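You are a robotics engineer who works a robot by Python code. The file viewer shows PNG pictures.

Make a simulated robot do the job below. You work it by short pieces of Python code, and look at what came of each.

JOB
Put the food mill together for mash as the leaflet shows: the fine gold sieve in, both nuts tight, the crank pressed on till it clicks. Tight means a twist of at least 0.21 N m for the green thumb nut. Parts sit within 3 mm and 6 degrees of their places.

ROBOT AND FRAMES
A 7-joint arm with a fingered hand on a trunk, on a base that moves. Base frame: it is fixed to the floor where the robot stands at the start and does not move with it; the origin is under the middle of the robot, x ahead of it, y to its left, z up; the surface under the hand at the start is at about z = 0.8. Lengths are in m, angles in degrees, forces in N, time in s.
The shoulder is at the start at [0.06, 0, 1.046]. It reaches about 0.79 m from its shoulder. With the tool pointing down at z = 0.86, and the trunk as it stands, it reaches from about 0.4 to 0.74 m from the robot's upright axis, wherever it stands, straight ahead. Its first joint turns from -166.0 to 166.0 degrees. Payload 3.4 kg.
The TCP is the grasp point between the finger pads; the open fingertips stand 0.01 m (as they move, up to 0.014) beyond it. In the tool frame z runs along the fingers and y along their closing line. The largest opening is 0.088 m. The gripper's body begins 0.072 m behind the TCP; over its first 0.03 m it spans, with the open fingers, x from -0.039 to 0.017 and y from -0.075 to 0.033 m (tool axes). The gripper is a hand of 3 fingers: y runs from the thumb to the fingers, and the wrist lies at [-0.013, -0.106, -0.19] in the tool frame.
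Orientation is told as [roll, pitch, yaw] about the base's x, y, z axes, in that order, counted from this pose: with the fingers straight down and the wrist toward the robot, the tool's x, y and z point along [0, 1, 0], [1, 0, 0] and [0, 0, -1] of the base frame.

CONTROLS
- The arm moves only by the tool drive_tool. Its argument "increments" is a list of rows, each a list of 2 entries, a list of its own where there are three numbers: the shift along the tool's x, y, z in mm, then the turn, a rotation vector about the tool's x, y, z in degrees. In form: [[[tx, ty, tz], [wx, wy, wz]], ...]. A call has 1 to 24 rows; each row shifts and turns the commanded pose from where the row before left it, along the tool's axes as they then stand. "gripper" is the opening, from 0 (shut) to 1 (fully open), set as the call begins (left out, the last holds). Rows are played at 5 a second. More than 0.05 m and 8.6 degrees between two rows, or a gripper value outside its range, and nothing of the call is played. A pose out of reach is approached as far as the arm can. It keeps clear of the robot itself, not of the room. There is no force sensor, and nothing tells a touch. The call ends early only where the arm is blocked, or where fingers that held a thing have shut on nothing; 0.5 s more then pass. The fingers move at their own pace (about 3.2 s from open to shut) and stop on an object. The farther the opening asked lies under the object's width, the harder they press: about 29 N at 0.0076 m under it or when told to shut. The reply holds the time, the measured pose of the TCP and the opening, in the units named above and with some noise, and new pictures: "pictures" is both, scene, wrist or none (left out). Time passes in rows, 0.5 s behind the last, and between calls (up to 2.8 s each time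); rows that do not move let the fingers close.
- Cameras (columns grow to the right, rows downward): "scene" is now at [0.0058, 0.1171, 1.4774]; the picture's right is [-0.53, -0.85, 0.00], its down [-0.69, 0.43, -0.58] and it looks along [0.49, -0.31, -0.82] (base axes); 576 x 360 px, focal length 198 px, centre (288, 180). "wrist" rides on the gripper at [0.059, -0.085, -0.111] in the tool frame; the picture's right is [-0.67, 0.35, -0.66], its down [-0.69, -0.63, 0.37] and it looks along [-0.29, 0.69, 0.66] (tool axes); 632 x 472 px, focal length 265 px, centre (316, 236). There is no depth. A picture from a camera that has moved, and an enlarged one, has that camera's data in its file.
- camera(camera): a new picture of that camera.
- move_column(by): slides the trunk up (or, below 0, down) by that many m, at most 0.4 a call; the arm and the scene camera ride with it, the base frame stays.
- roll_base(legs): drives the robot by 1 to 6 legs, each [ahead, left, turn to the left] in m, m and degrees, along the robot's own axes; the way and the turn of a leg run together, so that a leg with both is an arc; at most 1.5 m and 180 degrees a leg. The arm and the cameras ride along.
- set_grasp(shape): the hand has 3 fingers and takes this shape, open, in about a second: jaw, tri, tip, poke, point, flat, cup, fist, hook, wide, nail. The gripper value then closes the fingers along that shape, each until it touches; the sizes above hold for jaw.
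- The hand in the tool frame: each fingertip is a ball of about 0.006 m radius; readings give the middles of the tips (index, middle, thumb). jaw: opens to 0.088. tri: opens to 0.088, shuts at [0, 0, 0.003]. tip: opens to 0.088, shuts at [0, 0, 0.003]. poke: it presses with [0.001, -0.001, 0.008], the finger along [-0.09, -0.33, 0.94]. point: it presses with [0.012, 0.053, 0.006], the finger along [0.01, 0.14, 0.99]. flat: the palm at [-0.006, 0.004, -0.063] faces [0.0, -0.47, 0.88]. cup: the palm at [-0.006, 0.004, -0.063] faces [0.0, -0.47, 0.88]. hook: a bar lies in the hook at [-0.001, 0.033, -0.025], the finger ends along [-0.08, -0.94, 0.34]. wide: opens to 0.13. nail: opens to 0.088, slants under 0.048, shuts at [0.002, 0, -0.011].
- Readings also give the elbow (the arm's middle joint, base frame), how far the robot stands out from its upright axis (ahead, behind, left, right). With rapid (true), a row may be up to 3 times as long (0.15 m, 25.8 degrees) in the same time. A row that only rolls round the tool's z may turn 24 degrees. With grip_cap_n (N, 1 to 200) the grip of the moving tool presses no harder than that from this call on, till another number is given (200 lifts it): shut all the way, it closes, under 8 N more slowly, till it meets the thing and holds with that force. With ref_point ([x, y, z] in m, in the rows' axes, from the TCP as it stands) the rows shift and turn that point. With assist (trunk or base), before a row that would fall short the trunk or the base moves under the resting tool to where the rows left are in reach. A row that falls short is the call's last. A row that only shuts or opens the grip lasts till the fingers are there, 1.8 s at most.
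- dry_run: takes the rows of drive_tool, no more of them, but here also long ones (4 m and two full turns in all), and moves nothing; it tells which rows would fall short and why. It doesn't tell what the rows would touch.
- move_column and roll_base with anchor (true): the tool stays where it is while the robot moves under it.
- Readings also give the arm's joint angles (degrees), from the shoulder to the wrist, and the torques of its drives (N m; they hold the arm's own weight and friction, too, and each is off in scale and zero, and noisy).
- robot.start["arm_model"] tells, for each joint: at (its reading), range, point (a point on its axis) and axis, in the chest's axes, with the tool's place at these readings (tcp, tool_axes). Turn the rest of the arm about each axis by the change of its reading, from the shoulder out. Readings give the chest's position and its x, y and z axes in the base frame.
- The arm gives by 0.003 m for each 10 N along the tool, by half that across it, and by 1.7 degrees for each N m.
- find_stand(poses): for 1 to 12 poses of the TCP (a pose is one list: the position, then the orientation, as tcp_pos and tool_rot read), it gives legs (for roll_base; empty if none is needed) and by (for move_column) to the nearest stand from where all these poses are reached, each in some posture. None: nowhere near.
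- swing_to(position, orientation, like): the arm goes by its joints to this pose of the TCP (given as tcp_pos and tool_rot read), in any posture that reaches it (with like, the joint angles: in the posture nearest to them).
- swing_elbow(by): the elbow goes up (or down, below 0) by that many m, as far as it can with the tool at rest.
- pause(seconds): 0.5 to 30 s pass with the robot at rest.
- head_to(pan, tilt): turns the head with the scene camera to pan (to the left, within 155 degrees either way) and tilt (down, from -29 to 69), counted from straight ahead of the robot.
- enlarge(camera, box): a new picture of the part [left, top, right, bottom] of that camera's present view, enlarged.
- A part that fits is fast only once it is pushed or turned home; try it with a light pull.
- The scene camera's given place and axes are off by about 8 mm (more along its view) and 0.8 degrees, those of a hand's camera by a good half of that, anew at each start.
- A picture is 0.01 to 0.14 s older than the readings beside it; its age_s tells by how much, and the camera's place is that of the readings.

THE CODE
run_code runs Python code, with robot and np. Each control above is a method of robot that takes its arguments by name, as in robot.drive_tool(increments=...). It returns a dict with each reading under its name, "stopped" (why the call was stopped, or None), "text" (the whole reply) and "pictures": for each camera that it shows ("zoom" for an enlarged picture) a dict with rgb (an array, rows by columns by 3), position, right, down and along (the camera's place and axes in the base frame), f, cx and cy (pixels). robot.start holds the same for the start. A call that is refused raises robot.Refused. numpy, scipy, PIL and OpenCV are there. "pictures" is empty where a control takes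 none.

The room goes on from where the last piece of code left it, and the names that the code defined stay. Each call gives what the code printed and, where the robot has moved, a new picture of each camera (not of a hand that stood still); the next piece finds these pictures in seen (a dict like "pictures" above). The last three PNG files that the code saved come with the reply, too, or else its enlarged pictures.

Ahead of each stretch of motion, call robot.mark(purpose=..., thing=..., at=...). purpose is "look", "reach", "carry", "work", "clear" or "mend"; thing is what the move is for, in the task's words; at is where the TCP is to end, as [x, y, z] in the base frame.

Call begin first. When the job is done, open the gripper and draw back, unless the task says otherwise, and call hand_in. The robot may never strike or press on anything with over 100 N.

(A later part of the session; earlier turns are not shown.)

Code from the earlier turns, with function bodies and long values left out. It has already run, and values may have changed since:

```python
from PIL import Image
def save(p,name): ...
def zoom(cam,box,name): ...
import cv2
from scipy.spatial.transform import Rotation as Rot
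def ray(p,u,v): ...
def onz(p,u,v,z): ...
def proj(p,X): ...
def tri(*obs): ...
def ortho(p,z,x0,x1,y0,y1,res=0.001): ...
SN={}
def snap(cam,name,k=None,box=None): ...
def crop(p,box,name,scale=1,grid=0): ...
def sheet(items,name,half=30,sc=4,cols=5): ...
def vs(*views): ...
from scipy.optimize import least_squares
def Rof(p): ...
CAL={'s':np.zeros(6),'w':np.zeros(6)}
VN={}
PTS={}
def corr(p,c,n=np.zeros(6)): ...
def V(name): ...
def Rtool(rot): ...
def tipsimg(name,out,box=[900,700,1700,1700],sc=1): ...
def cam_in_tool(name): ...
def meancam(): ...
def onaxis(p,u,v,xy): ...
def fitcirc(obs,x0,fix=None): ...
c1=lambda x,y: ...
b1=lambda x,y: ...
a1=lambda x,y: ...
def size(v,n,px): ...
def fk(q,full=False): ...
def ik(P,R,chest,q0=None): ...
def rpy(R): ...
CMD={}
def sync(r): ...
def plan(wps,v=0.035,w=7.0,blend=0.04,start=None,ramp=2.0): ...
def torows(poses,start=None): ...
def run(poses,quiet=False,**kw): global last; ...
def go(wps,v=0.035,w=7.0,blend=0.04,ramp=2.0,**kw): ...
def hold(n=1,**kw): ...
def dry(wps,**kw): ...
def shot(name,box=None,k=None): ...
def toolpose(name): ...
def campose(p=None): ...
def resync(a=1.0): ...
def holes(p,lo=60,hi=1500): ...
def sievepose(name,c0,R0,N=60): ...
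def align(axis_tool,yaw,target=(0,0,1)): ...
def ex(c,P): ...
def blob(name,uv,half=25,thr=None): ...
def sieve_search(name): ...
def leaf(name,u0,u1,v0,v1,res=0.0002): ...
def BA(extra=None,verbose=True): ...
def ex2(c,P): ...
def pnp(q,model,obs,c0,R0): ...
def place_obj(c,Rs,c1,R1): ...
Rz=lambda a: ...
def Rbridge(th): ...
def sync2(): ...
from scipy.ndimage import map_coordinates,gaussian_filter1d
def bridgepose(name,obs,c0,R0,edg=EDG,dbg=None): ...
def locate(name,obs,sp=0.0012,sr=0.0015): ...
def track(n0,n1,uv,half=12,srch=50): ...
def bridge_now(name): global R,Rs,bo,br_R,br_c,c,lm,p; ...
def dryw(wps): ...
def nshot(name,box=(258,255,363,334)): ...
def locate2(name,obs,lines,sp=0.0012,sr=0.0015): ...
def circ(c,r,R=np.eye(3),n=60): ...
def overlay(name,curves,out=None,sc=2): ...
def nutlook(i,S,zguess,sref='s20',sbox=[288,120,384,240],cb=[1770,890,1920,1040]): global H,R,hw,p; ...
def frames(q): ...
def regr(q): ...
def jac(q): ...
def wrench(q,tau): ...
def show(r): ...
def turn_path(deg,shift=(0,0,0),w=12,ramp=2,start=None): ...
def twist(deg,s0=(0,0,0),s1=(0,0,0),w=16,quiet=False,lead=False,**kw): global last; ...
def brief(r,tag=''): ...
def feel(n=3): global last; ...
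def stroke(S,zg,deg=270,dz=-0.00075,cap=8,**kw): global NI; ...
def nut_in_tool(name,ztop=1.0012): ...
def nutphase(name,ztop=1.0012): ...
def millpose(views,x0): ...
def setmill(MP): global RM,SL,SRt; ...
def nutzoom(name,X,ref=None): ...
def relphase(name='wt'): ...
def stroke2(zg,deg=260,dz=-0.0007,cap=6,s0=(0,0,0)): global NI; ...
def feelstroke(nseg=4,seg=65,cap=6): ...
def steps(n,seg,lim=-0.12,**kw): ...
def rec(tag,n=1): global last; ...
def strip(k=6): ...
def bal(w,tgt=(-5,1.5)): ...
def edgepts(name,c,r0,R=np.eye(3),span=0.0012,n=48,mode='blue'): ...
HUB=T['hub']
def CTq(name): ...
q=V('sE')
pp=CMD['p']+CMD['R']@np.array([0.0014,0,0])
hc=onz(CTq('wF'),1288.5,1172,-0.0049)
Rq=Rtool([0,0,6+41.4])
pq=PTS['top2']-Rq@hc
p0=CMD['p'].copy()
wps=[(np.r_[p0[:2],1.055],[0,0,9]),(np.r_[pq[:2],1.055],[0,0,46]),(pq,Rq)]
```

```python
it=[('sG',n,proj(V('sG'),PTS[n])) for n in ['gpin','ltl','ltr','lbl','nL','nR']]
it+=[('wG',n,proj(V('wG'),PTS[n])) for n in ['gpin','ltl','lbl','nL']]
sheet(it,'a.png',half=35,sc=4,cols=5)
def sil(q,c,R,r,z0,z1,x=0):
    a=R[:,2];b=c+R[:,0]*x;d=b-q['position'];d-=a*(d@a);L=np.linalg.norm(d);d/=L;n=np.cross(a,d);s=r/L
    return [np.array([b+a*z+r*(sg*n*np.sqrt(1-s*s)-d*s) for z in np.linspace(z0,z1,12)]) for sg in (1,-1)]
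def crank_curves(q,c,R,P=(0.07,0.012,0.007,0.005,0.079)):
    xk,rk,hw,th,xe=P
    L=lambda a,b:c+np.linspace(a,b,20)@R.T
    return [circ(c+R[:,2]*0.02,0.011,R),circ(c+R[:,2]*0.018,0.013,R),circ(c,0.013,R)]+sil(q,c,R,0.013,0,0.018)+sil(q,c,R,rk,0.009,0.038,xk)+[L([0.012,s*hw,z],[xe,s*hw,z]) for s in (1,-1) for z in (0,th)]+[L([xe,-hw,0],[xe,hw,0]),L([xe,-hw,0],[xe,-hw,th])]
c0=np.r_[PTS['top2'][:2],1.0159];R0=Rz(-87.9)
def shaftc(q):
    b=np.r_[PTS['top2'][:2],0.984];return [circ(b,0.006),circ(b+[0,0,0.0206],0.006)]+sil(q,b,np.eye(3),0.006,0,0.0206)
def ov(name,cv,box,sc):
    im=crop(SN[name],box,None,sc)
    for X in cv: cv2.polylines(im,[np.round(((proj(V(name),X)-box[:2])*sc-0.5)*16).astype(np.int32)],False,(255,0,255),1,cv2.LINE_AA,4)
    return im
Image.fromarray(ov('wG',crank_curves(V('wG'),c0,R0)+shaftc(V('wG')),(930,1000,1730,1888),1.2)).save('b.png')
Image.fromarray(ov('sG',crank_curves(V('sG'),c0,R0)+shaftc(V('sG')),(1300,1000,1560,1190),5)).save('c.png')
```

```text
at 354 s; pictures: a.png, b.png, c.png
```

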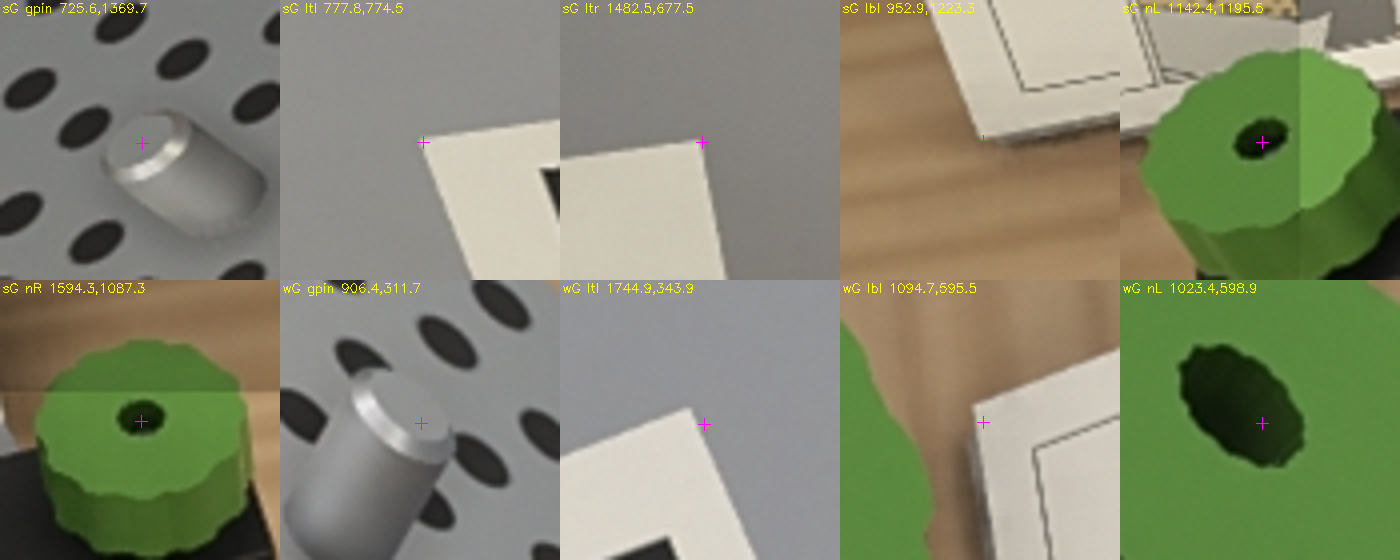

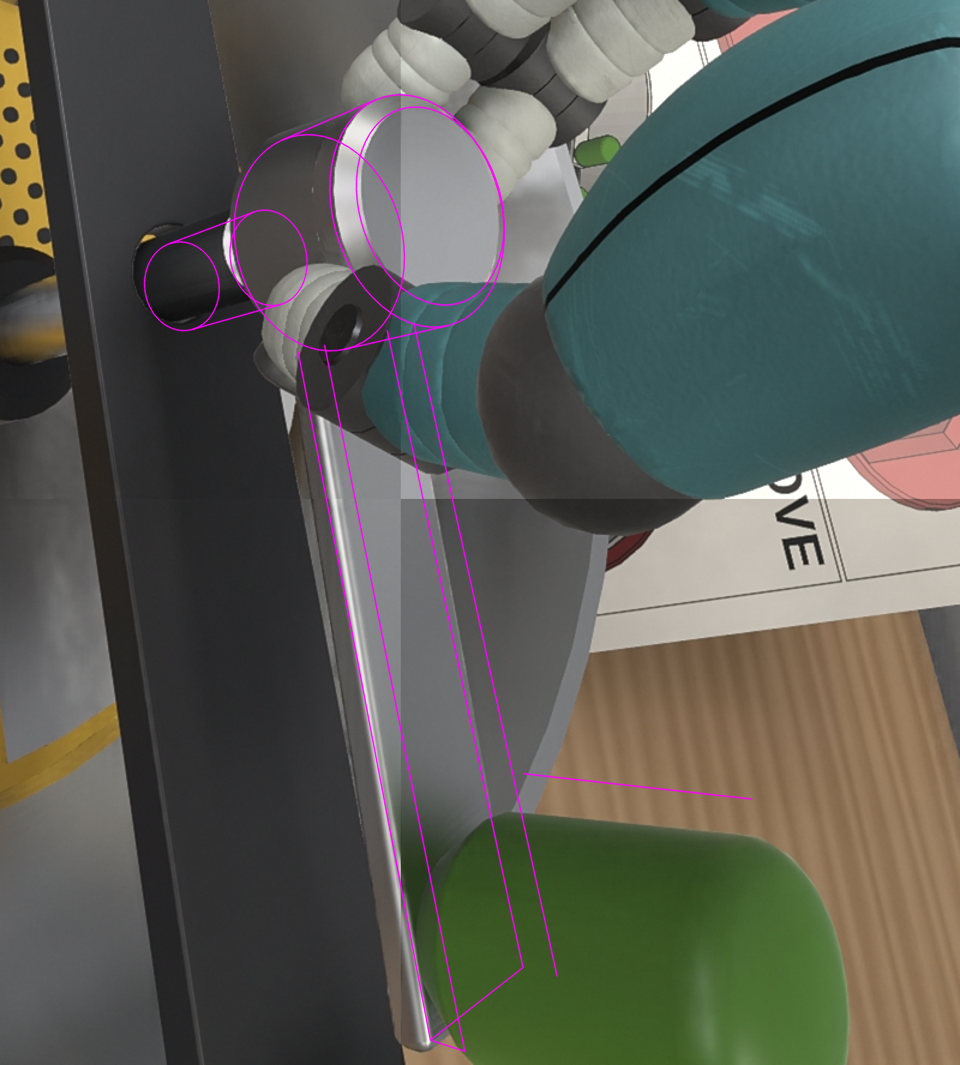

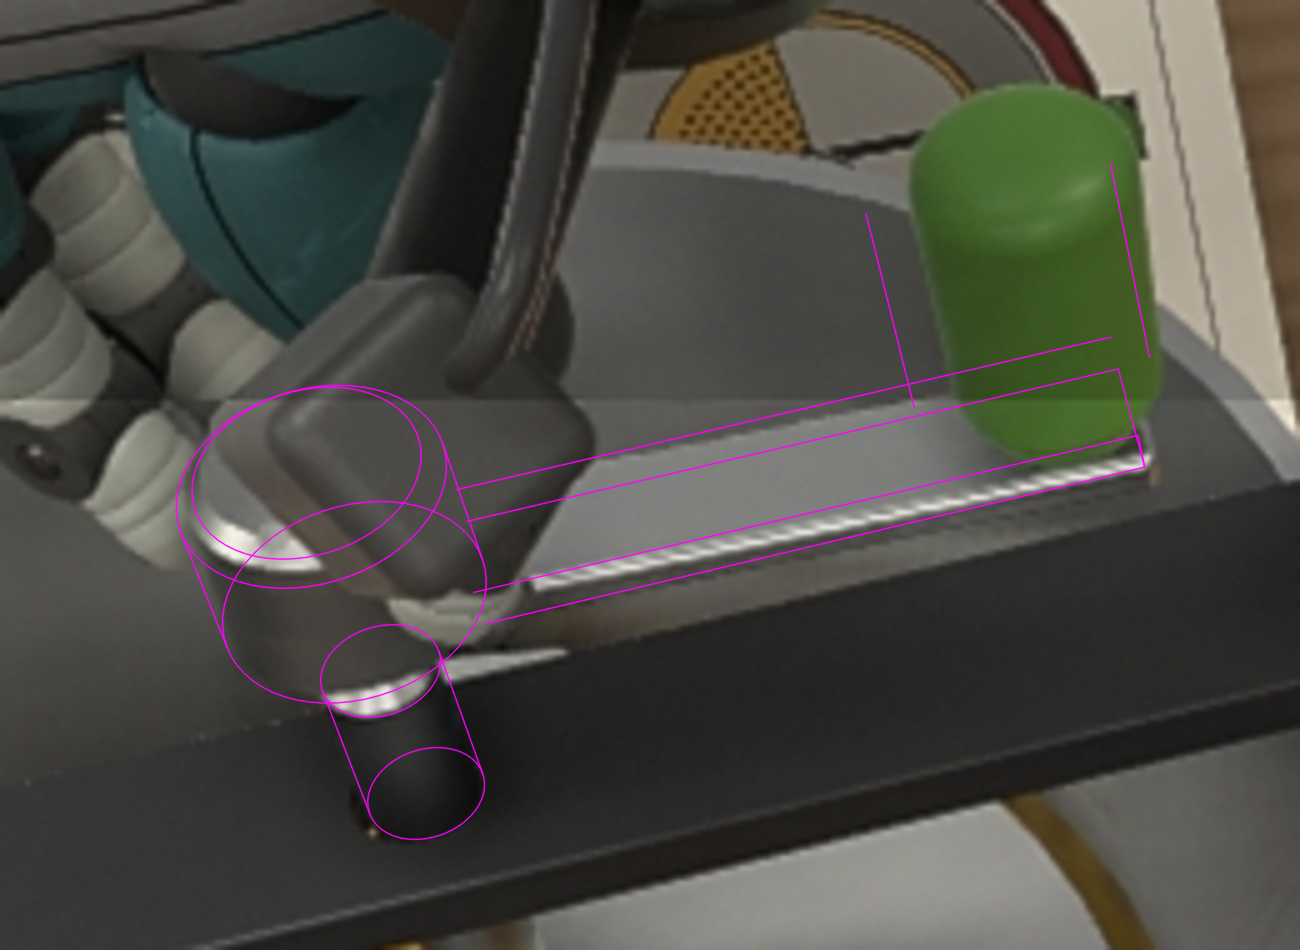

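```python
locate('sG',{'gpin':(726,1369.2),'ltl':(777.1,773.6),'ltr':(1482.2,676.8),'lbl':(952.9,1222.6),'nL':blob('sG',(1142,1194),12,thr=60),'nR':blob('sG',(1594,1086),12,thr=60)})
WL={'gpin':(902.3,307),'ltl':(1741.6,339.7),'lbl':(1092.3,591),'nL':blob('wG',(1018,594),30,thr=70)}
locate('wG',WL)
def dist_to(curve_uv,pts):
    a=curve_uv[:-1];d=curve_uv[1:]-a;L=np.linalg.norm(d,axis=1);d=d/L[:,None];out=[]
    for p_ in pts:
        t=np.clip(((p_-a)*d).sum(1),0,L);e=p_-a-d*t[:,None];i=np.argmin((e**2).sum(1));out.append(d[i,0]*e[i,1]-d[i,1]*e[i,0])
    return np.array(out)
def snapedge(name,pts,nrm,k=4,ch=None):
    im=cv2.GaussianBlur(SN[name]['rgb'].astype(np.float32),(0,0),0.8);out=[]
    for p_,n in zip(pts,nrm):
        n=np.array(n,float);n/=np.linalg.norm(n);t=np.array([-n[1],n[0]]);s=np.arange(-k,k+0.01,0.25)
        uv=np.array(p_)[None,None]+s[:,None,None]*n+np.arange(-2,3)[None,:,None]*t
        v=np.stack([map_coordinates(im[...,c],(uv[...,1]-0.5,uv[...,0]-0.5),order=1).mean(1) for c in range(3)],1)
        g=np.linalg.norm(v[4:]-v[:-4],axis=1);out.append(np.array(p_)+n*s[np.argmax(g)+2])
    return np.array(out)
def feats(q,c,R,P):
    rt,rh,H,xk,rk,hw,th=P[:7];L=lambda a,b:c+np.linspace(a,b,6)@R.T
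    hs=sil(q,c,R,rh,-0.003,0.021);ks=sil(q,c,R,rk,0.0,0.05,xk)
    return dict(top=circ(c+R[:,2]*H,rt,R,120),ch=circ(c+R[:,2]*(H-(rh-rt)),rh,R,120),bot=circ(c,rh,R,120),h0=hs[0],h1=hs[1],k0=ks[0],k1=ks[1],far=L([0,hw,th],[0.09,hw,th]),near=L([0,-hw,0.0003],[0.09,-hw,0.0003]))
D=lambda o,s,l:np.array(o)+np.array(l,float)/s
OB={'wG':{k:D((930,1000),1.2,l) for k,l in dict(top=[(361,185),(413,106),(499,222),(383,261),(375,128),(483,155),(494,265),(366,225)],ch=[(333,185),(338,140),(338,228),(350,258)],bot=[(231,215),(238,175),(258,145),(237,270),(252,303)],h=[(290,127),(315,117)],k=[(540,815),(640,824),(730,833)],far=[(440,520),(465,660),(490,790)],near=[(312,520),(345,720),(385,950)]).items()},
'wE':{k:D((1080,1040),1.3,l) for k,l in dict(top=[(196,150),(251,62),(351,190),(222,231),(210,90),(333,115),(345,235),(202,195)],ch=[(167,150),(173,100),(172,195),(186,232)],bot=[(58,190),(66,145),(88,110),(66,245),(82,280)],h=[(120,89),(150,76)],k=[(420,833),(520,840),(620,847)],far=[(300,530),(328,670),(352,790)],near=[(160,530),(200,750),(235,940)]).items()},
'sG':{k:D((1300,1000),5,l) for k,l in dict(ch=[(186,520),(225,560),(280,571)],bot=[(270,683),(340,694),(400,684)],h=[(200,570),(215,610)],k=[(920,235),(945,340)],kk=[(1145,200),(1158,320)],far=[(640,452),(760,428),(900,402)],near=[(600,598),(800,560),(1050,510)]).items()}}
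P0=np.array([0.0105,0.0125,0.02,0.074,0.011,0.0072,0.005,0.0805,-0.007,0.0045])
cE=np.r_[HUB[:2],0.8005];RE=Rz(-129.3)
PO={'wE':(cE,RE),'wG':(c0,R0),'sG':(c0,R0)};OB2={}
for v in OB:
    F=feats(V(v),*PO[v],P0);OB2[v]=[]
    for k,pts in OB[v].items():
        kk=k
        if k in('h','k','kk'): kk=min([k[0]+'0',k[0]+'1'],key=lambda n:np.abs(dist_to(proj(V(v),F[n]),pts)).mean())
        uv=proj(V(v),F[kk]);nr=[]
        for p_ in pts:
            i=min(np.argmin(np.linalg.norm(uv-p_,axis=1)),len(uv)-2);d=uv[i+1]-uv[i];nr.append([-d[1],d[0]])
        OB2[v].append((kk,snapedge(v,pts,nr,k=3.5 if v[0]=='w' else 1.5)))
EC={'wE':(1304,1877),'wG':(1284.5,1870.5),'sG':(1529.5,1092)}
shp=D((930,1000),1.2,[(134,275),(143,305),(165,320)]);shs=[D((930,1000),1.2,[(165,233),(215,215)]),D((930,1000),1.2,[(205,315),(240,304)])]
shs=[snapedge('wG',s,[(0.35,1)]*2,3) for s in shs];shc=snapedge('wG',D((930,1000),1.2,[(224,225),(224,245),(231,270)]),[(1,0)]*3,3)
def unpack(x):
    return {'wE':(cE+x[0:3],Rot.from_rotvec(x[3:6]).as_matrix()@RE),'G':(c0+x[6:9],Rot.from_rotvec(x[9:12]).as_matrix()@R0)},P0+x[12:22],x[22:28],0.006+x[28]
def res(x):
    po,P,n,rs=unpack(x);r=list(x[:3]/0.0015)+list(x[3:6]/[0.003,0.003,0.03])+list(x[12:22]/0.001)+list(n[:3]/0.0015)+list(n[3:]/0.002)+[x[28]/0.0003]
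    for v in OB2:
        q=corr(SN[v],CAL['w'],n) if v=='wG' else V(v);c,R=po['wE' if v=='wE' else 'G'];F=feats(q,c,R,P);sg=1.0 if v[0]=='w' else 0.5
        for k,pts in OB2[v]: r+=list(dist_to(proj(q,F[k]),pts)/sg)
        r+=list((proj(q,c+R@P[7:10])-EC[v])/(2*sg))
    q=corr(SN['wG'],CAL['w'],n)
    for k,u in WL.items(): r+=list((proj(q,PTS[k])-u)/0.8)
    b=np.r_[PTS['top2'][:2],0.984];ss=[proj(q,s) for s in sil(q,b,np.eye(3),rs,-0.005,0.03)];ss.sort(key=lambda s:s[:,1].mean())
    for s,p_ in zip(ss,shs): r+=list(dist_to(s,p_))
    r+=list(dist_to(proj(q,circ(b+[0,0,0.0206],rs,n=120)),shc)/2)
    return np.array(r)
s=least_squares(res,np.zeros(29),x_scale=1e-3,loss='soft_l1');po,PC,n,rs=unpack(s.x);VN['wG']=n
cG,RG=po['G'];print('P',PC*1e3,'rs',rs,'n',n,'rms',np.std(s.fun));print('hub bottom',cG,'off',(cG-c0)*1e3,'axis',RG[:,2],'tilt',np.degrees(np.arccos(RG[2,2])),'az',np.degrees(np.arctan2(RG[1,0],RG[0,0])));print(po['wE'][0]-cE,toolpose('wG')[0],CMD['p'],rpy(toolpose('wG')[1]))
Image.fromarray(ov('wG',list(feats(V('wG'),cG,RG,PC).values())+shaftc(V('wG')),(930,1000,1730,1888),1.2)).save('b.png')
Image.fromarray(ov('sG',list(feats(V('sG'),cG,RG,PC).values())+shaftc(V('sG')),(1300,1000,1560,1190),5)).save('c.png')
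```

```text
view sG [ 0.  -0.  -0.1] [ 0.02  0.03 -0.01] [-0.3 -0.1  0.3  0.2  0.1 -0.2 -0.   0.   0.2  0.  -0.2 -0. ]
view wG [ 0.4 -0.6  0.6] [-0.1  -0.02 -0.14] [ 0.4  0.2  0.3 -0.1 -0.6  0.7 -0.  -0.3]
P [10.9786 13.078  20.4672 72.1926 10.7111  7.5614  4.4584 79.3373 -7.4483  4.4276] rs 0.0059588362574988975 n [ 0.0001 -0.0008  0.001  -0.0023 -0.0003 -0.0026] rms 1.3304392031448389
hub bottom [ 0.6252 -0.2044  1.0153] off [ 0.2521 -0.5211 -0.555 ] axis [ 0.0519 -0.0231  0.9984] tilt 3.255463025937063 az -89.12942953682762
[ 0.0026 -0.0015 -0.0006] [ 0.6245 -0.2046  1.031 ] [ 0.624  -0.2031  1.031 ] [-0.2513  0.2295 47.2873]
at 354 s; pictures: b.png, c.png
```

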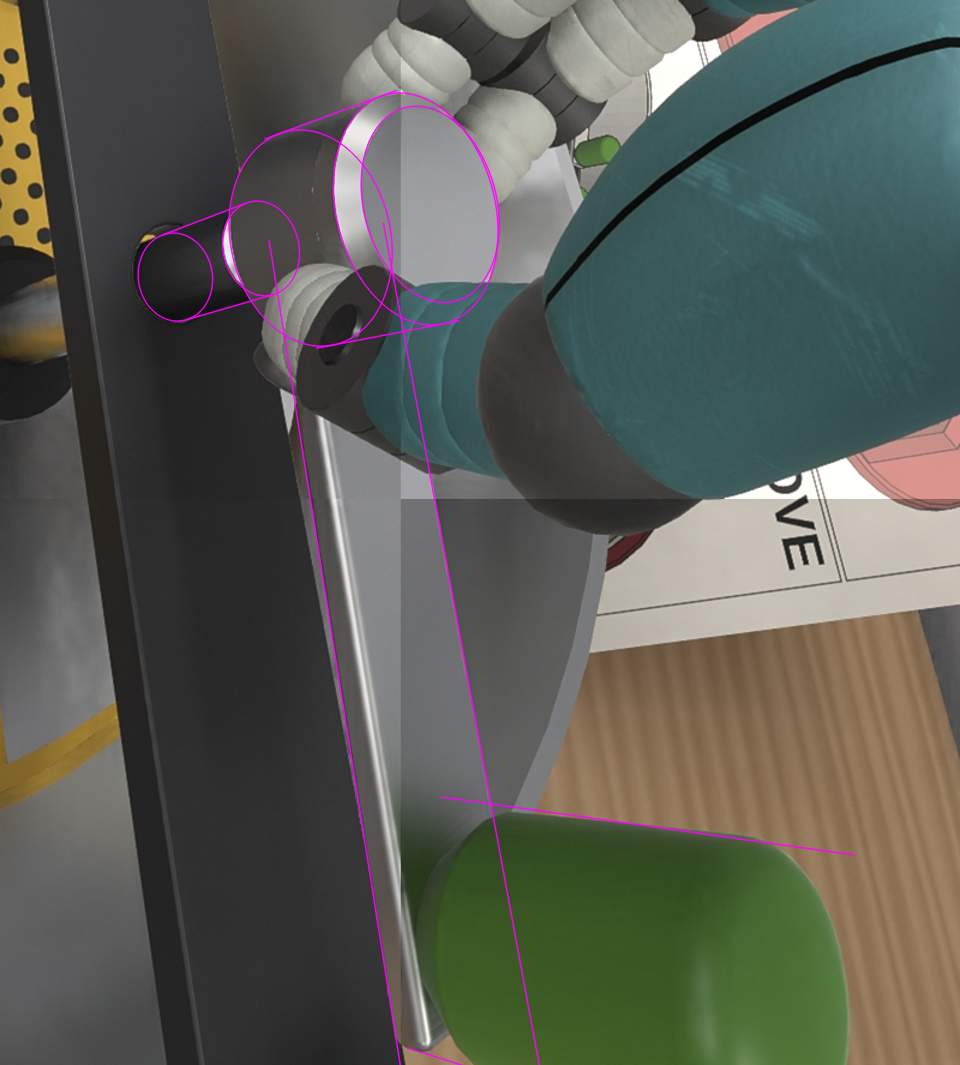

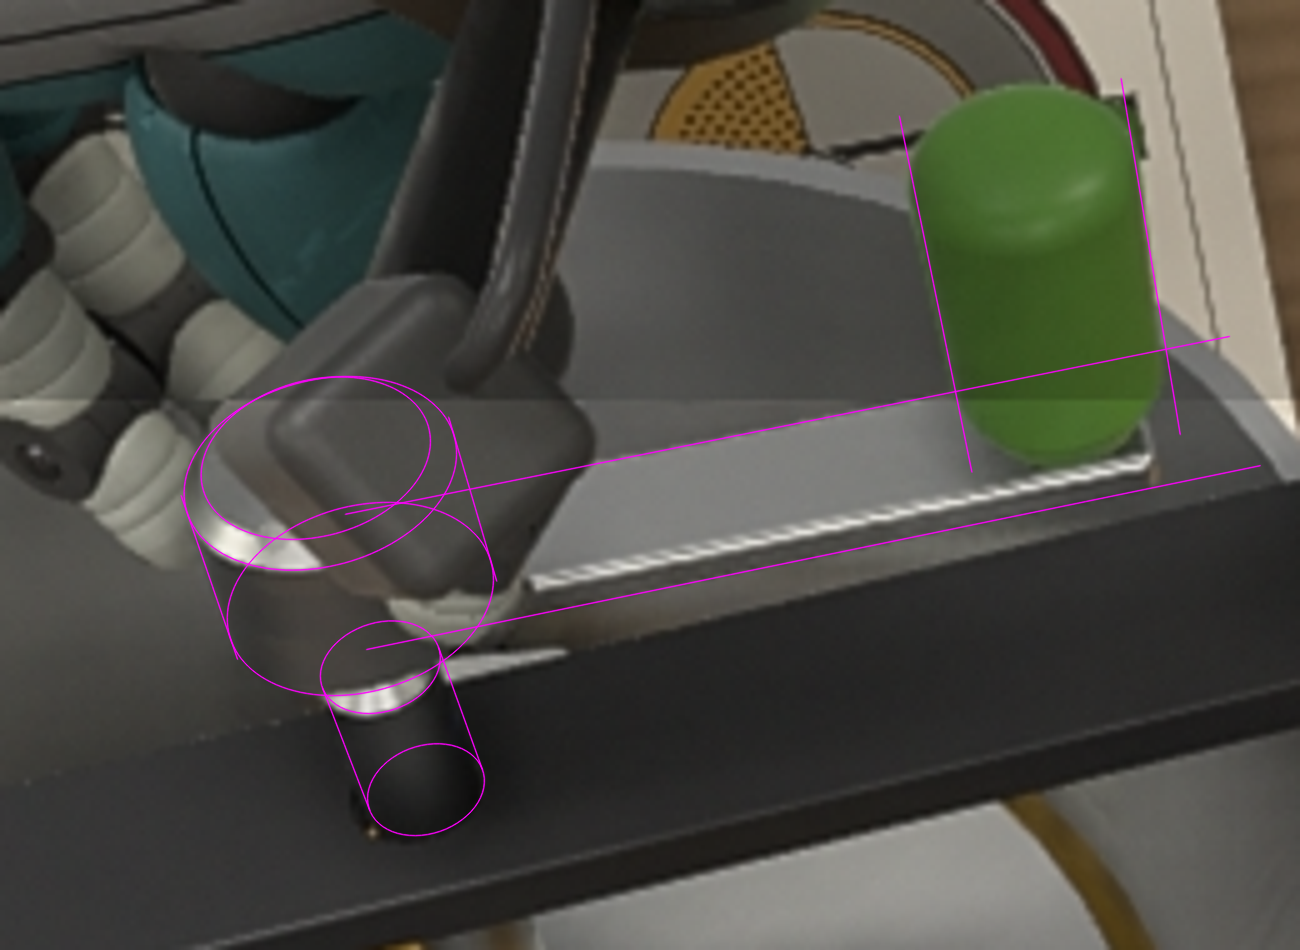

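```python
dR=R0@RG.T
Rt=dR@CMD['R'];off=dR@(CMD['p']-cG)
tp=lambda z:np.r_[PTS['top2'][:2],z]+off
print(rpy(Rt),off,tp(1.009))
robot.mark(purpose='carry',thing='crank',at=tp(1.0).tolist())
go([(tp(1.0095),Rt),(tp(1.0005),Rt)],v=0.003,w=2,blend=0.001,ramp=1.5)
def look(tag,z):
    shot('w'+tag,box=(220,240,440,472));shot('s'+tag,box=(210,160,270,200));VN['s'+tag]=VN['sG']
    c=np.r_[PTS['top2'][:2],z]
    crop(SN['w'+tag],(930,1000,1730,1888),'b.png',1.0,50)
    Image.fromarray(ov('s'+tag,list(feats(V('s'+tag),c,R0,PC).values()),(1300,1010,1570,1200),5)).save('c.png')
look('H',1.0005)
```

```text
[-3.0857 -1.0381 48.6221] [-0.0021  0.0017  0.0155] [ 0.6229 -0.2022  1.0245]
t 355.6 tcp [0.6222, -0.2027, 1.0163] [-2.9, -1.2, 48.9] gap 0.0181 err mm [-0.7 -0.5  0.3] stop None
  q [-25.5, 1.2, -2.3, 114.0, 26.7, 31.4, -45.5] tips [[0.0056, 0.0139, 0.0027], [-0.0091, 0.0146, 0.0029], [0.0009, -0.0165, 0.0021]]
  F [ 0.4  0.5 -1.1] M [-0.03 -0.01 -0.05] dtau [-0.63  0.54  0.23 -0.03 -0.17 -0.02  0.04]
at 356 s; pictures: scene, wrist, b.png, c.png
```

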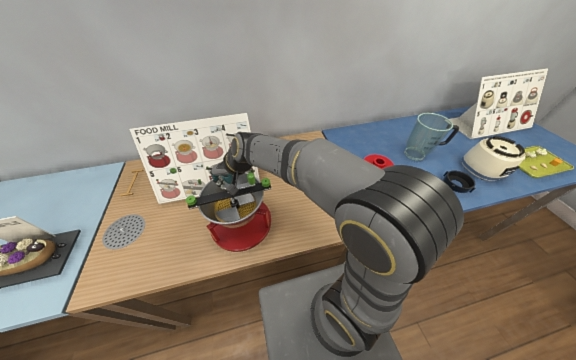

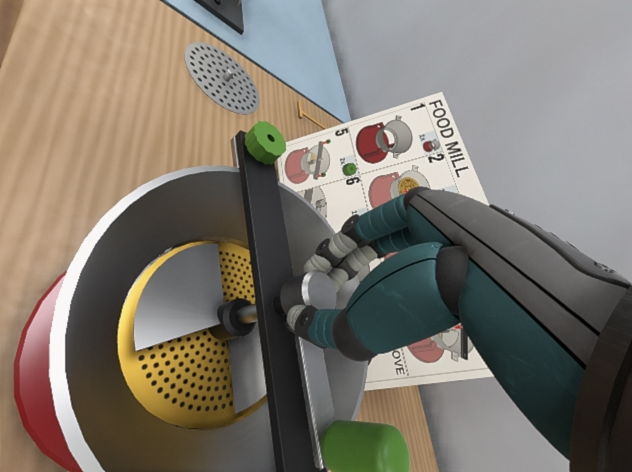

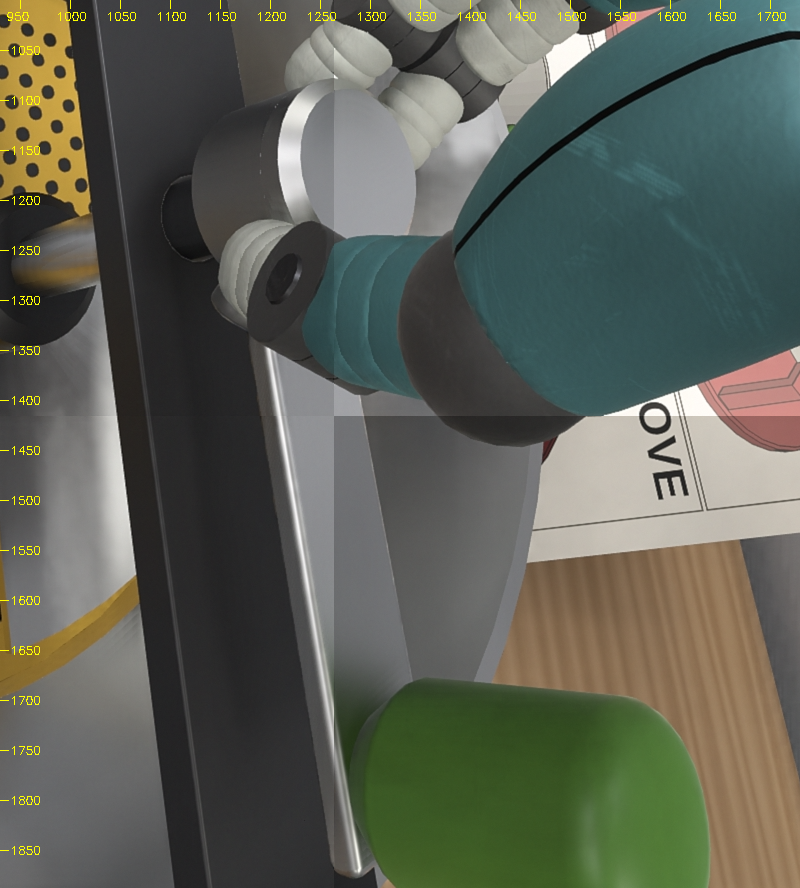

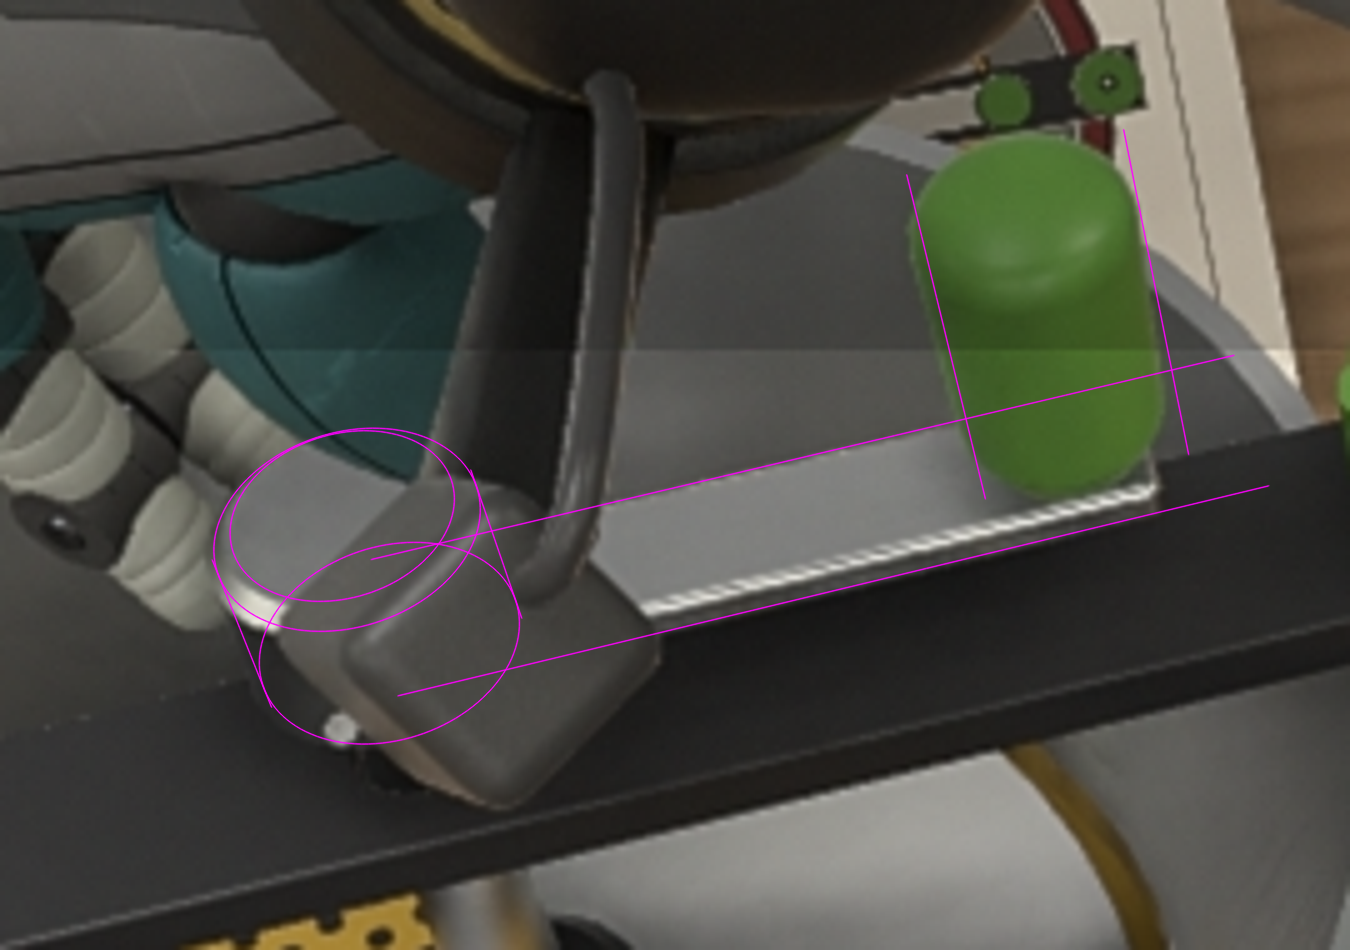

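```python
robot.mark(purpose='work',thing='crank',at=tp(0.988).tolist())
go([(tp(0.9935),Rt)],v=0.0025,ramp=1,grip_cap_n=18)
look('I',0.9935)
```

```text
t 356.7 tcp [0.6229, -0.2039, 1.0092] [-2.9, -1.2, 48.7] gap 0.0177 err mm [ 0.  -1.7  0.2] stop None
  q [-25.4, 1.8, -2.2, 114.7, 27.7, 30.2, -46.6] tips [[0.0056, 0.0139, 0.0027], [-0.0097, 0.0138, 0.0025], [0.0009, -0.0165, 0.0021]]
  F [-0.4 -0.1 -0.6] M [0.01 0.01 0.01] dtau [ 0.24  0.56  0.01  0.2   0.03  0.18 -0.01]
at 357 s; pictures: scene, wrist, b.png, c.png
```

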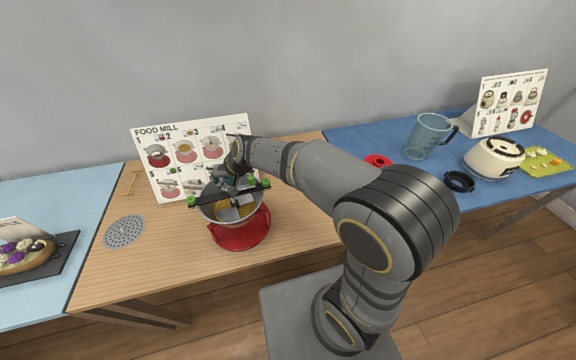

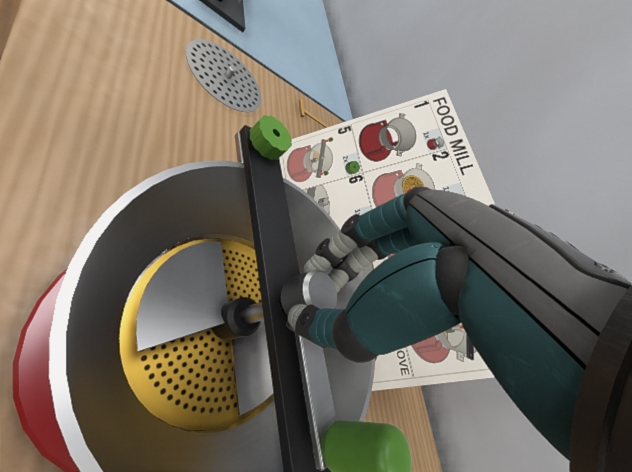

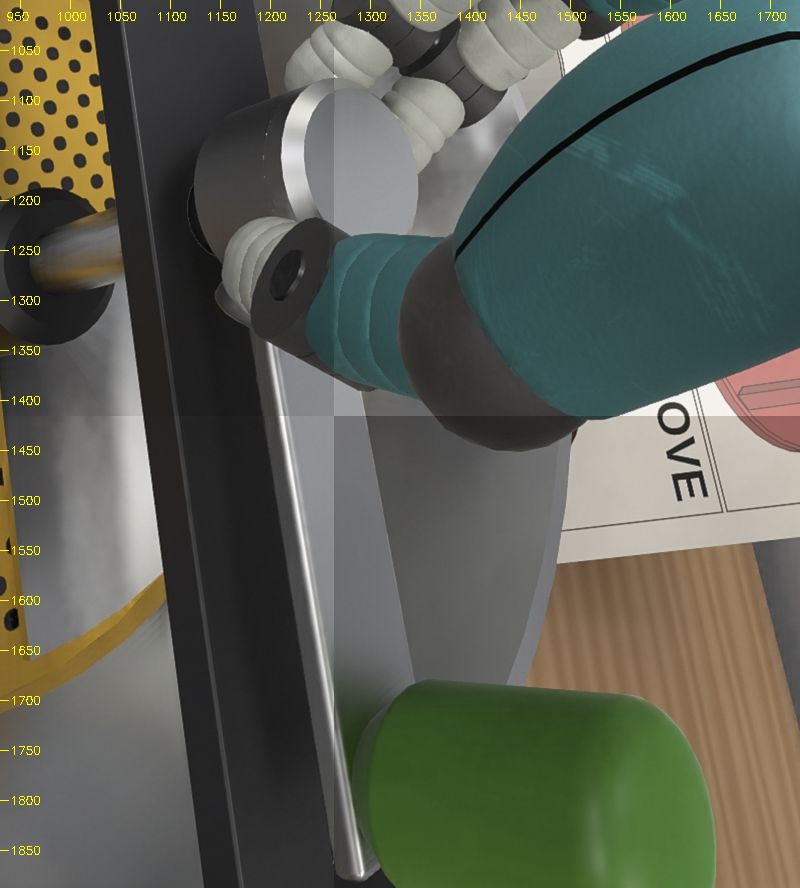

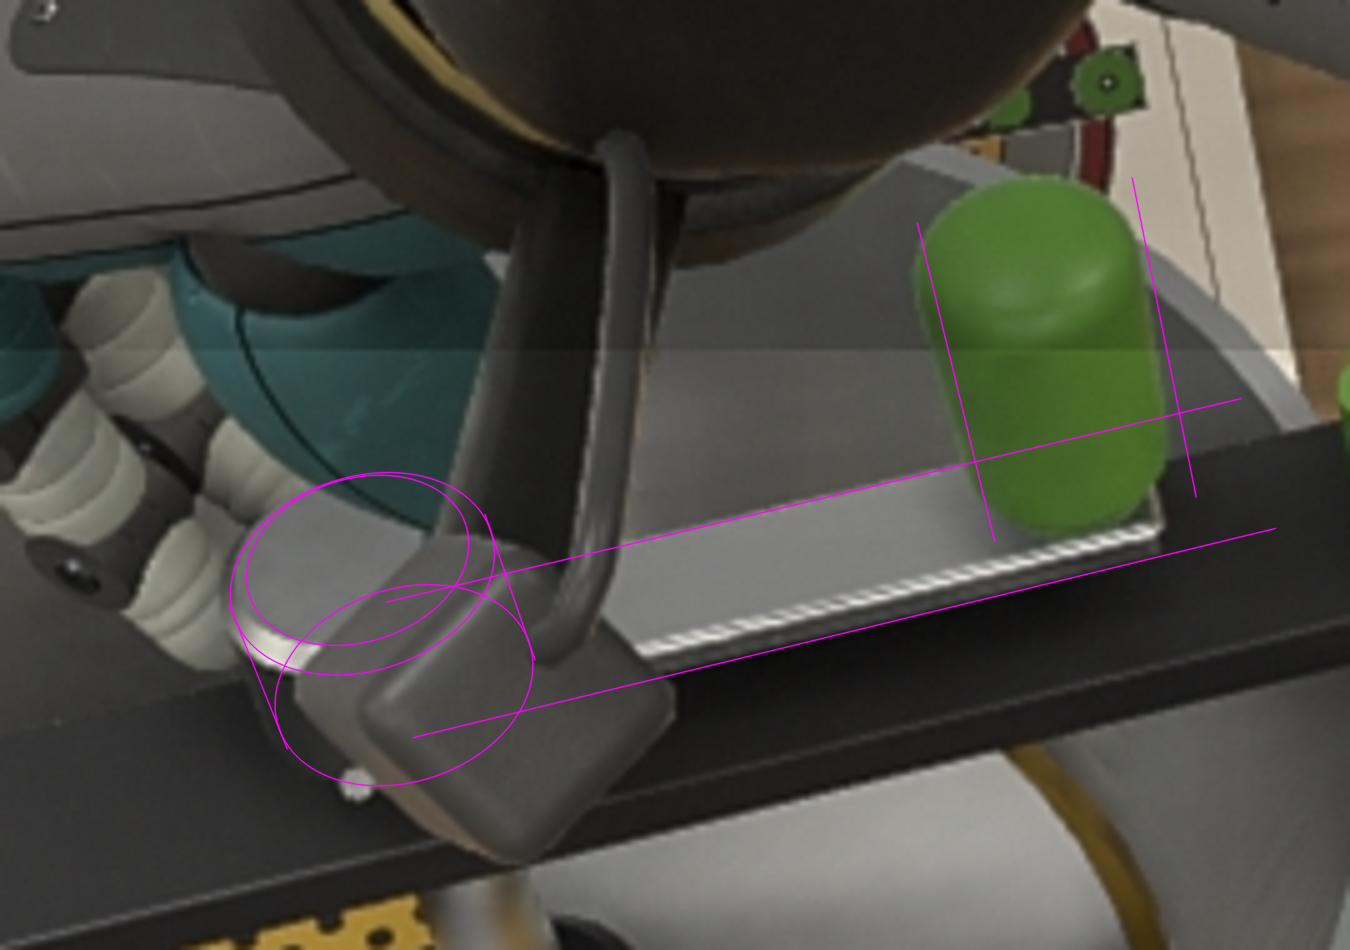

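```python
r=go([(tp(0.9885),Rt)],v=0.002,ramp=1)
print(r['text'])
look('J',0.9900)
```

```text
t 357.7 tcp [0.6233, -0.2025, 1.0068] [-3.0, -1.4, 48.9] gap 0.0178 err mm [ 0.4 -0.3  2.8] stop None
  q [-25.4, 2.0, -2.2, 114.9, 28.2, 29.8, -47.3] tips [[0.0056, 0.0139, 0.0027], [-0.0097, 0.0138, 0.0025], [0.0007, -0.0153, 0.0021]]
  F [-1.  -0.7 -2.8] M [ 0.   -0.    0.01] dtau [ 0.2   1.19  0.06  1.53 -0.17  0.41 -0.03]
time: 357.7
tcp_pos: [0.6233, -0.2025, 1.0068]
tool_rot: [-3.0, -1.4, 48.9]
finger_gap: 0.0178
shape: jaw
fingertips: [[0.0056, 0.0139, 0.0027], [-0.0097, 0.0138, 0.0025], [0.0007, -0.0153, 0.0021]]
joint angles: [-25.4, 2.0, -2.2, 114.9, 28.2, 29.8, -47.3]
joint torques: [0.28, -4.11, -0.14, -2.78, 0.19, -0.09, -0.01]
elbow: [0.285, -0.4039, 1.306]
joints allow a turn about the tool's z of: [0.0, -130.0]
trunk travel left (down, up): [-0.519, 0.071]
robot x, y, heading: [0.1818, -0.4189, -0.0]
stands out: [0.481, 0.273, 0.274, 0.274]
chest position: [0.1837, -0.4188, 1.0451]
chest axes: [[1.0, -0.0024, 0.0007], [0.0024, 1.0, -0.0006], [-0.0007, 0.0006, 1.0]]
head pan, tilt: [-15.0, 48.1]
at 358 s; pictures: scene, wrist, b.png, c.png
```

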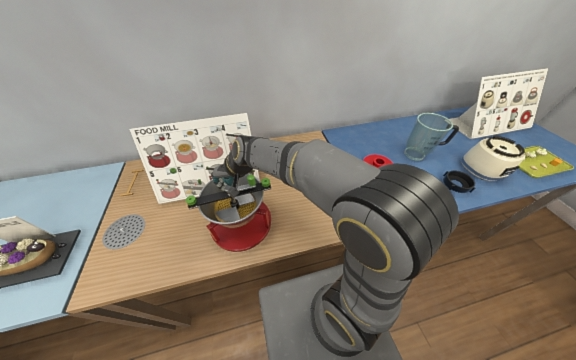

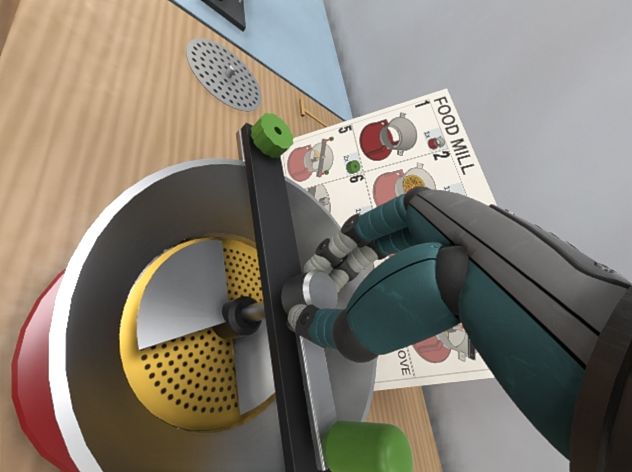

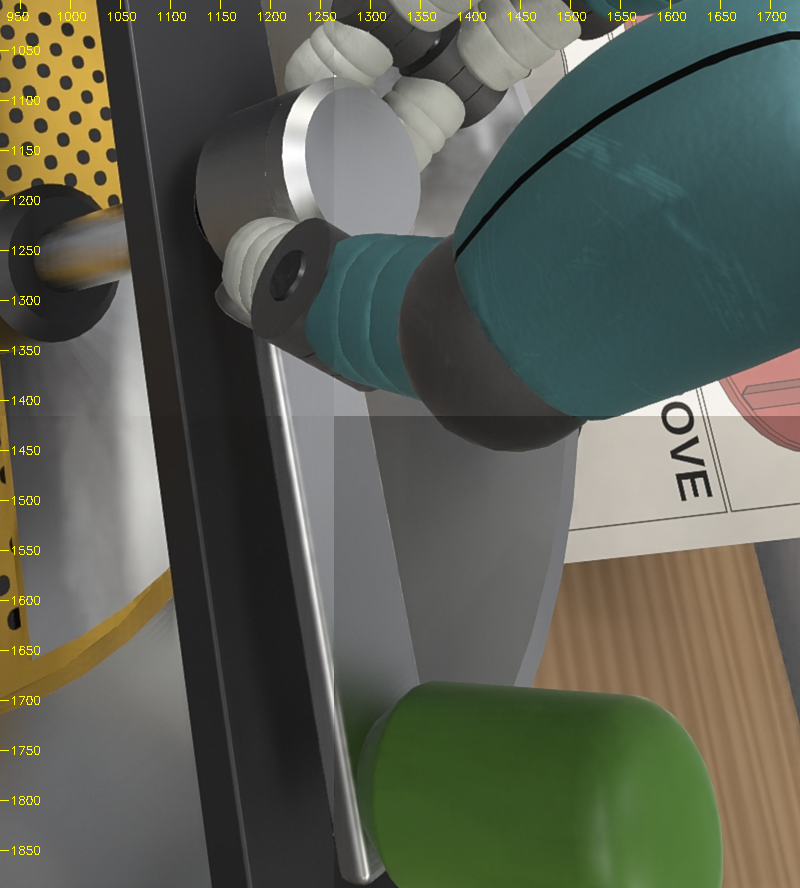

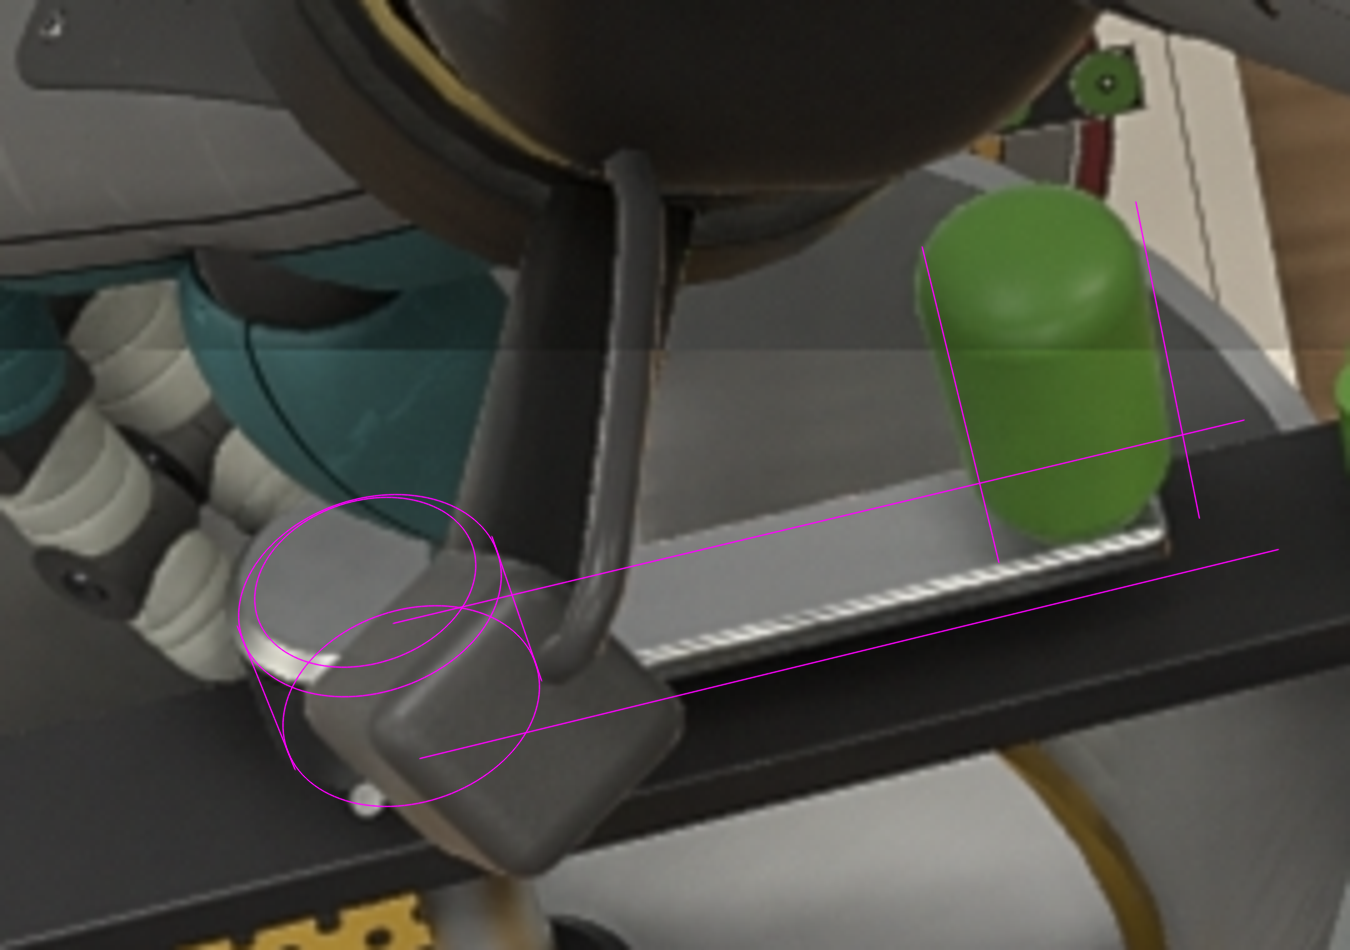

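```python
def track(name,ref='sI',zref=0.9935):
    def sh(box):
        x0,y0,x1,y1=box;g=lambda n:cv2.GaussianBlur(SN[n]['rgb'].astype(np.float32),(0,0),0.8)
        def gr(n):
            a=g(n)[y0-40:y1+40,x0-20:x1+20];return cv2.resize((a[...,1]-np.maximum(a[...,0],a[...,2]))/(a[...,1]+10),None,fx=5,fy=5,interpolation=cv2.INTER_CUBIC)
        m=cv2.matchTemplate(gr(name),gr(ref)[200:-200,100:-100],cv2.TM_CCOEFF_NORMED);_,v,_,l=cv2.minMaxLoc(m);return np.array(l)/5-[20,40]
    k=sh((1480,1052,1540,1122));n=sh((1565,1064,1610,1124));d=k-n
    print('knob shift',d,'nut',n,'z hub bottom ~',round(zref-d[1]/1.23*1e-3,4));return d
track('sH');track('sJ')
r=go([(tp(0.9825),Rt)],v=0.002,ramp=1)
look('K',0.9900);track('sK')
```

```text
knob shift [-1. -8.] nut [0. 0.] z hub bottom ~ 1.0
knob shift [0.8 1.4] nut [-0.4  0. ] z hub bottom ~ 0.9924
t 358.6 tcp [0.6244, -0.2029, 1.0049] [-3.2, -1.5, 48.7] gap 0.0184 err mm [ 1.5 -0.7  6.9] stop None
  q [-25.3, 2.4, -2.2, 115.0, 28.7, 29.2, -47.8] tips [[0.0056, 0.0139, 0.0027], [-0.0102, 0.0123, 0.0031], [0.0007, -0.0153, 0.0021]]
  F [-0.7 -0.4 -9.9] M [-0.02  0.    0.02] dtau [-0.25  4.66  0.15  3.71 -0.61  0.93 -0.07]
knob shift [1.6 1.8] nut [-1.2 -0.4] z hub bottom ~ 0.992
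at 359 s; pictures: scene, wrist, b.png, c.png
```

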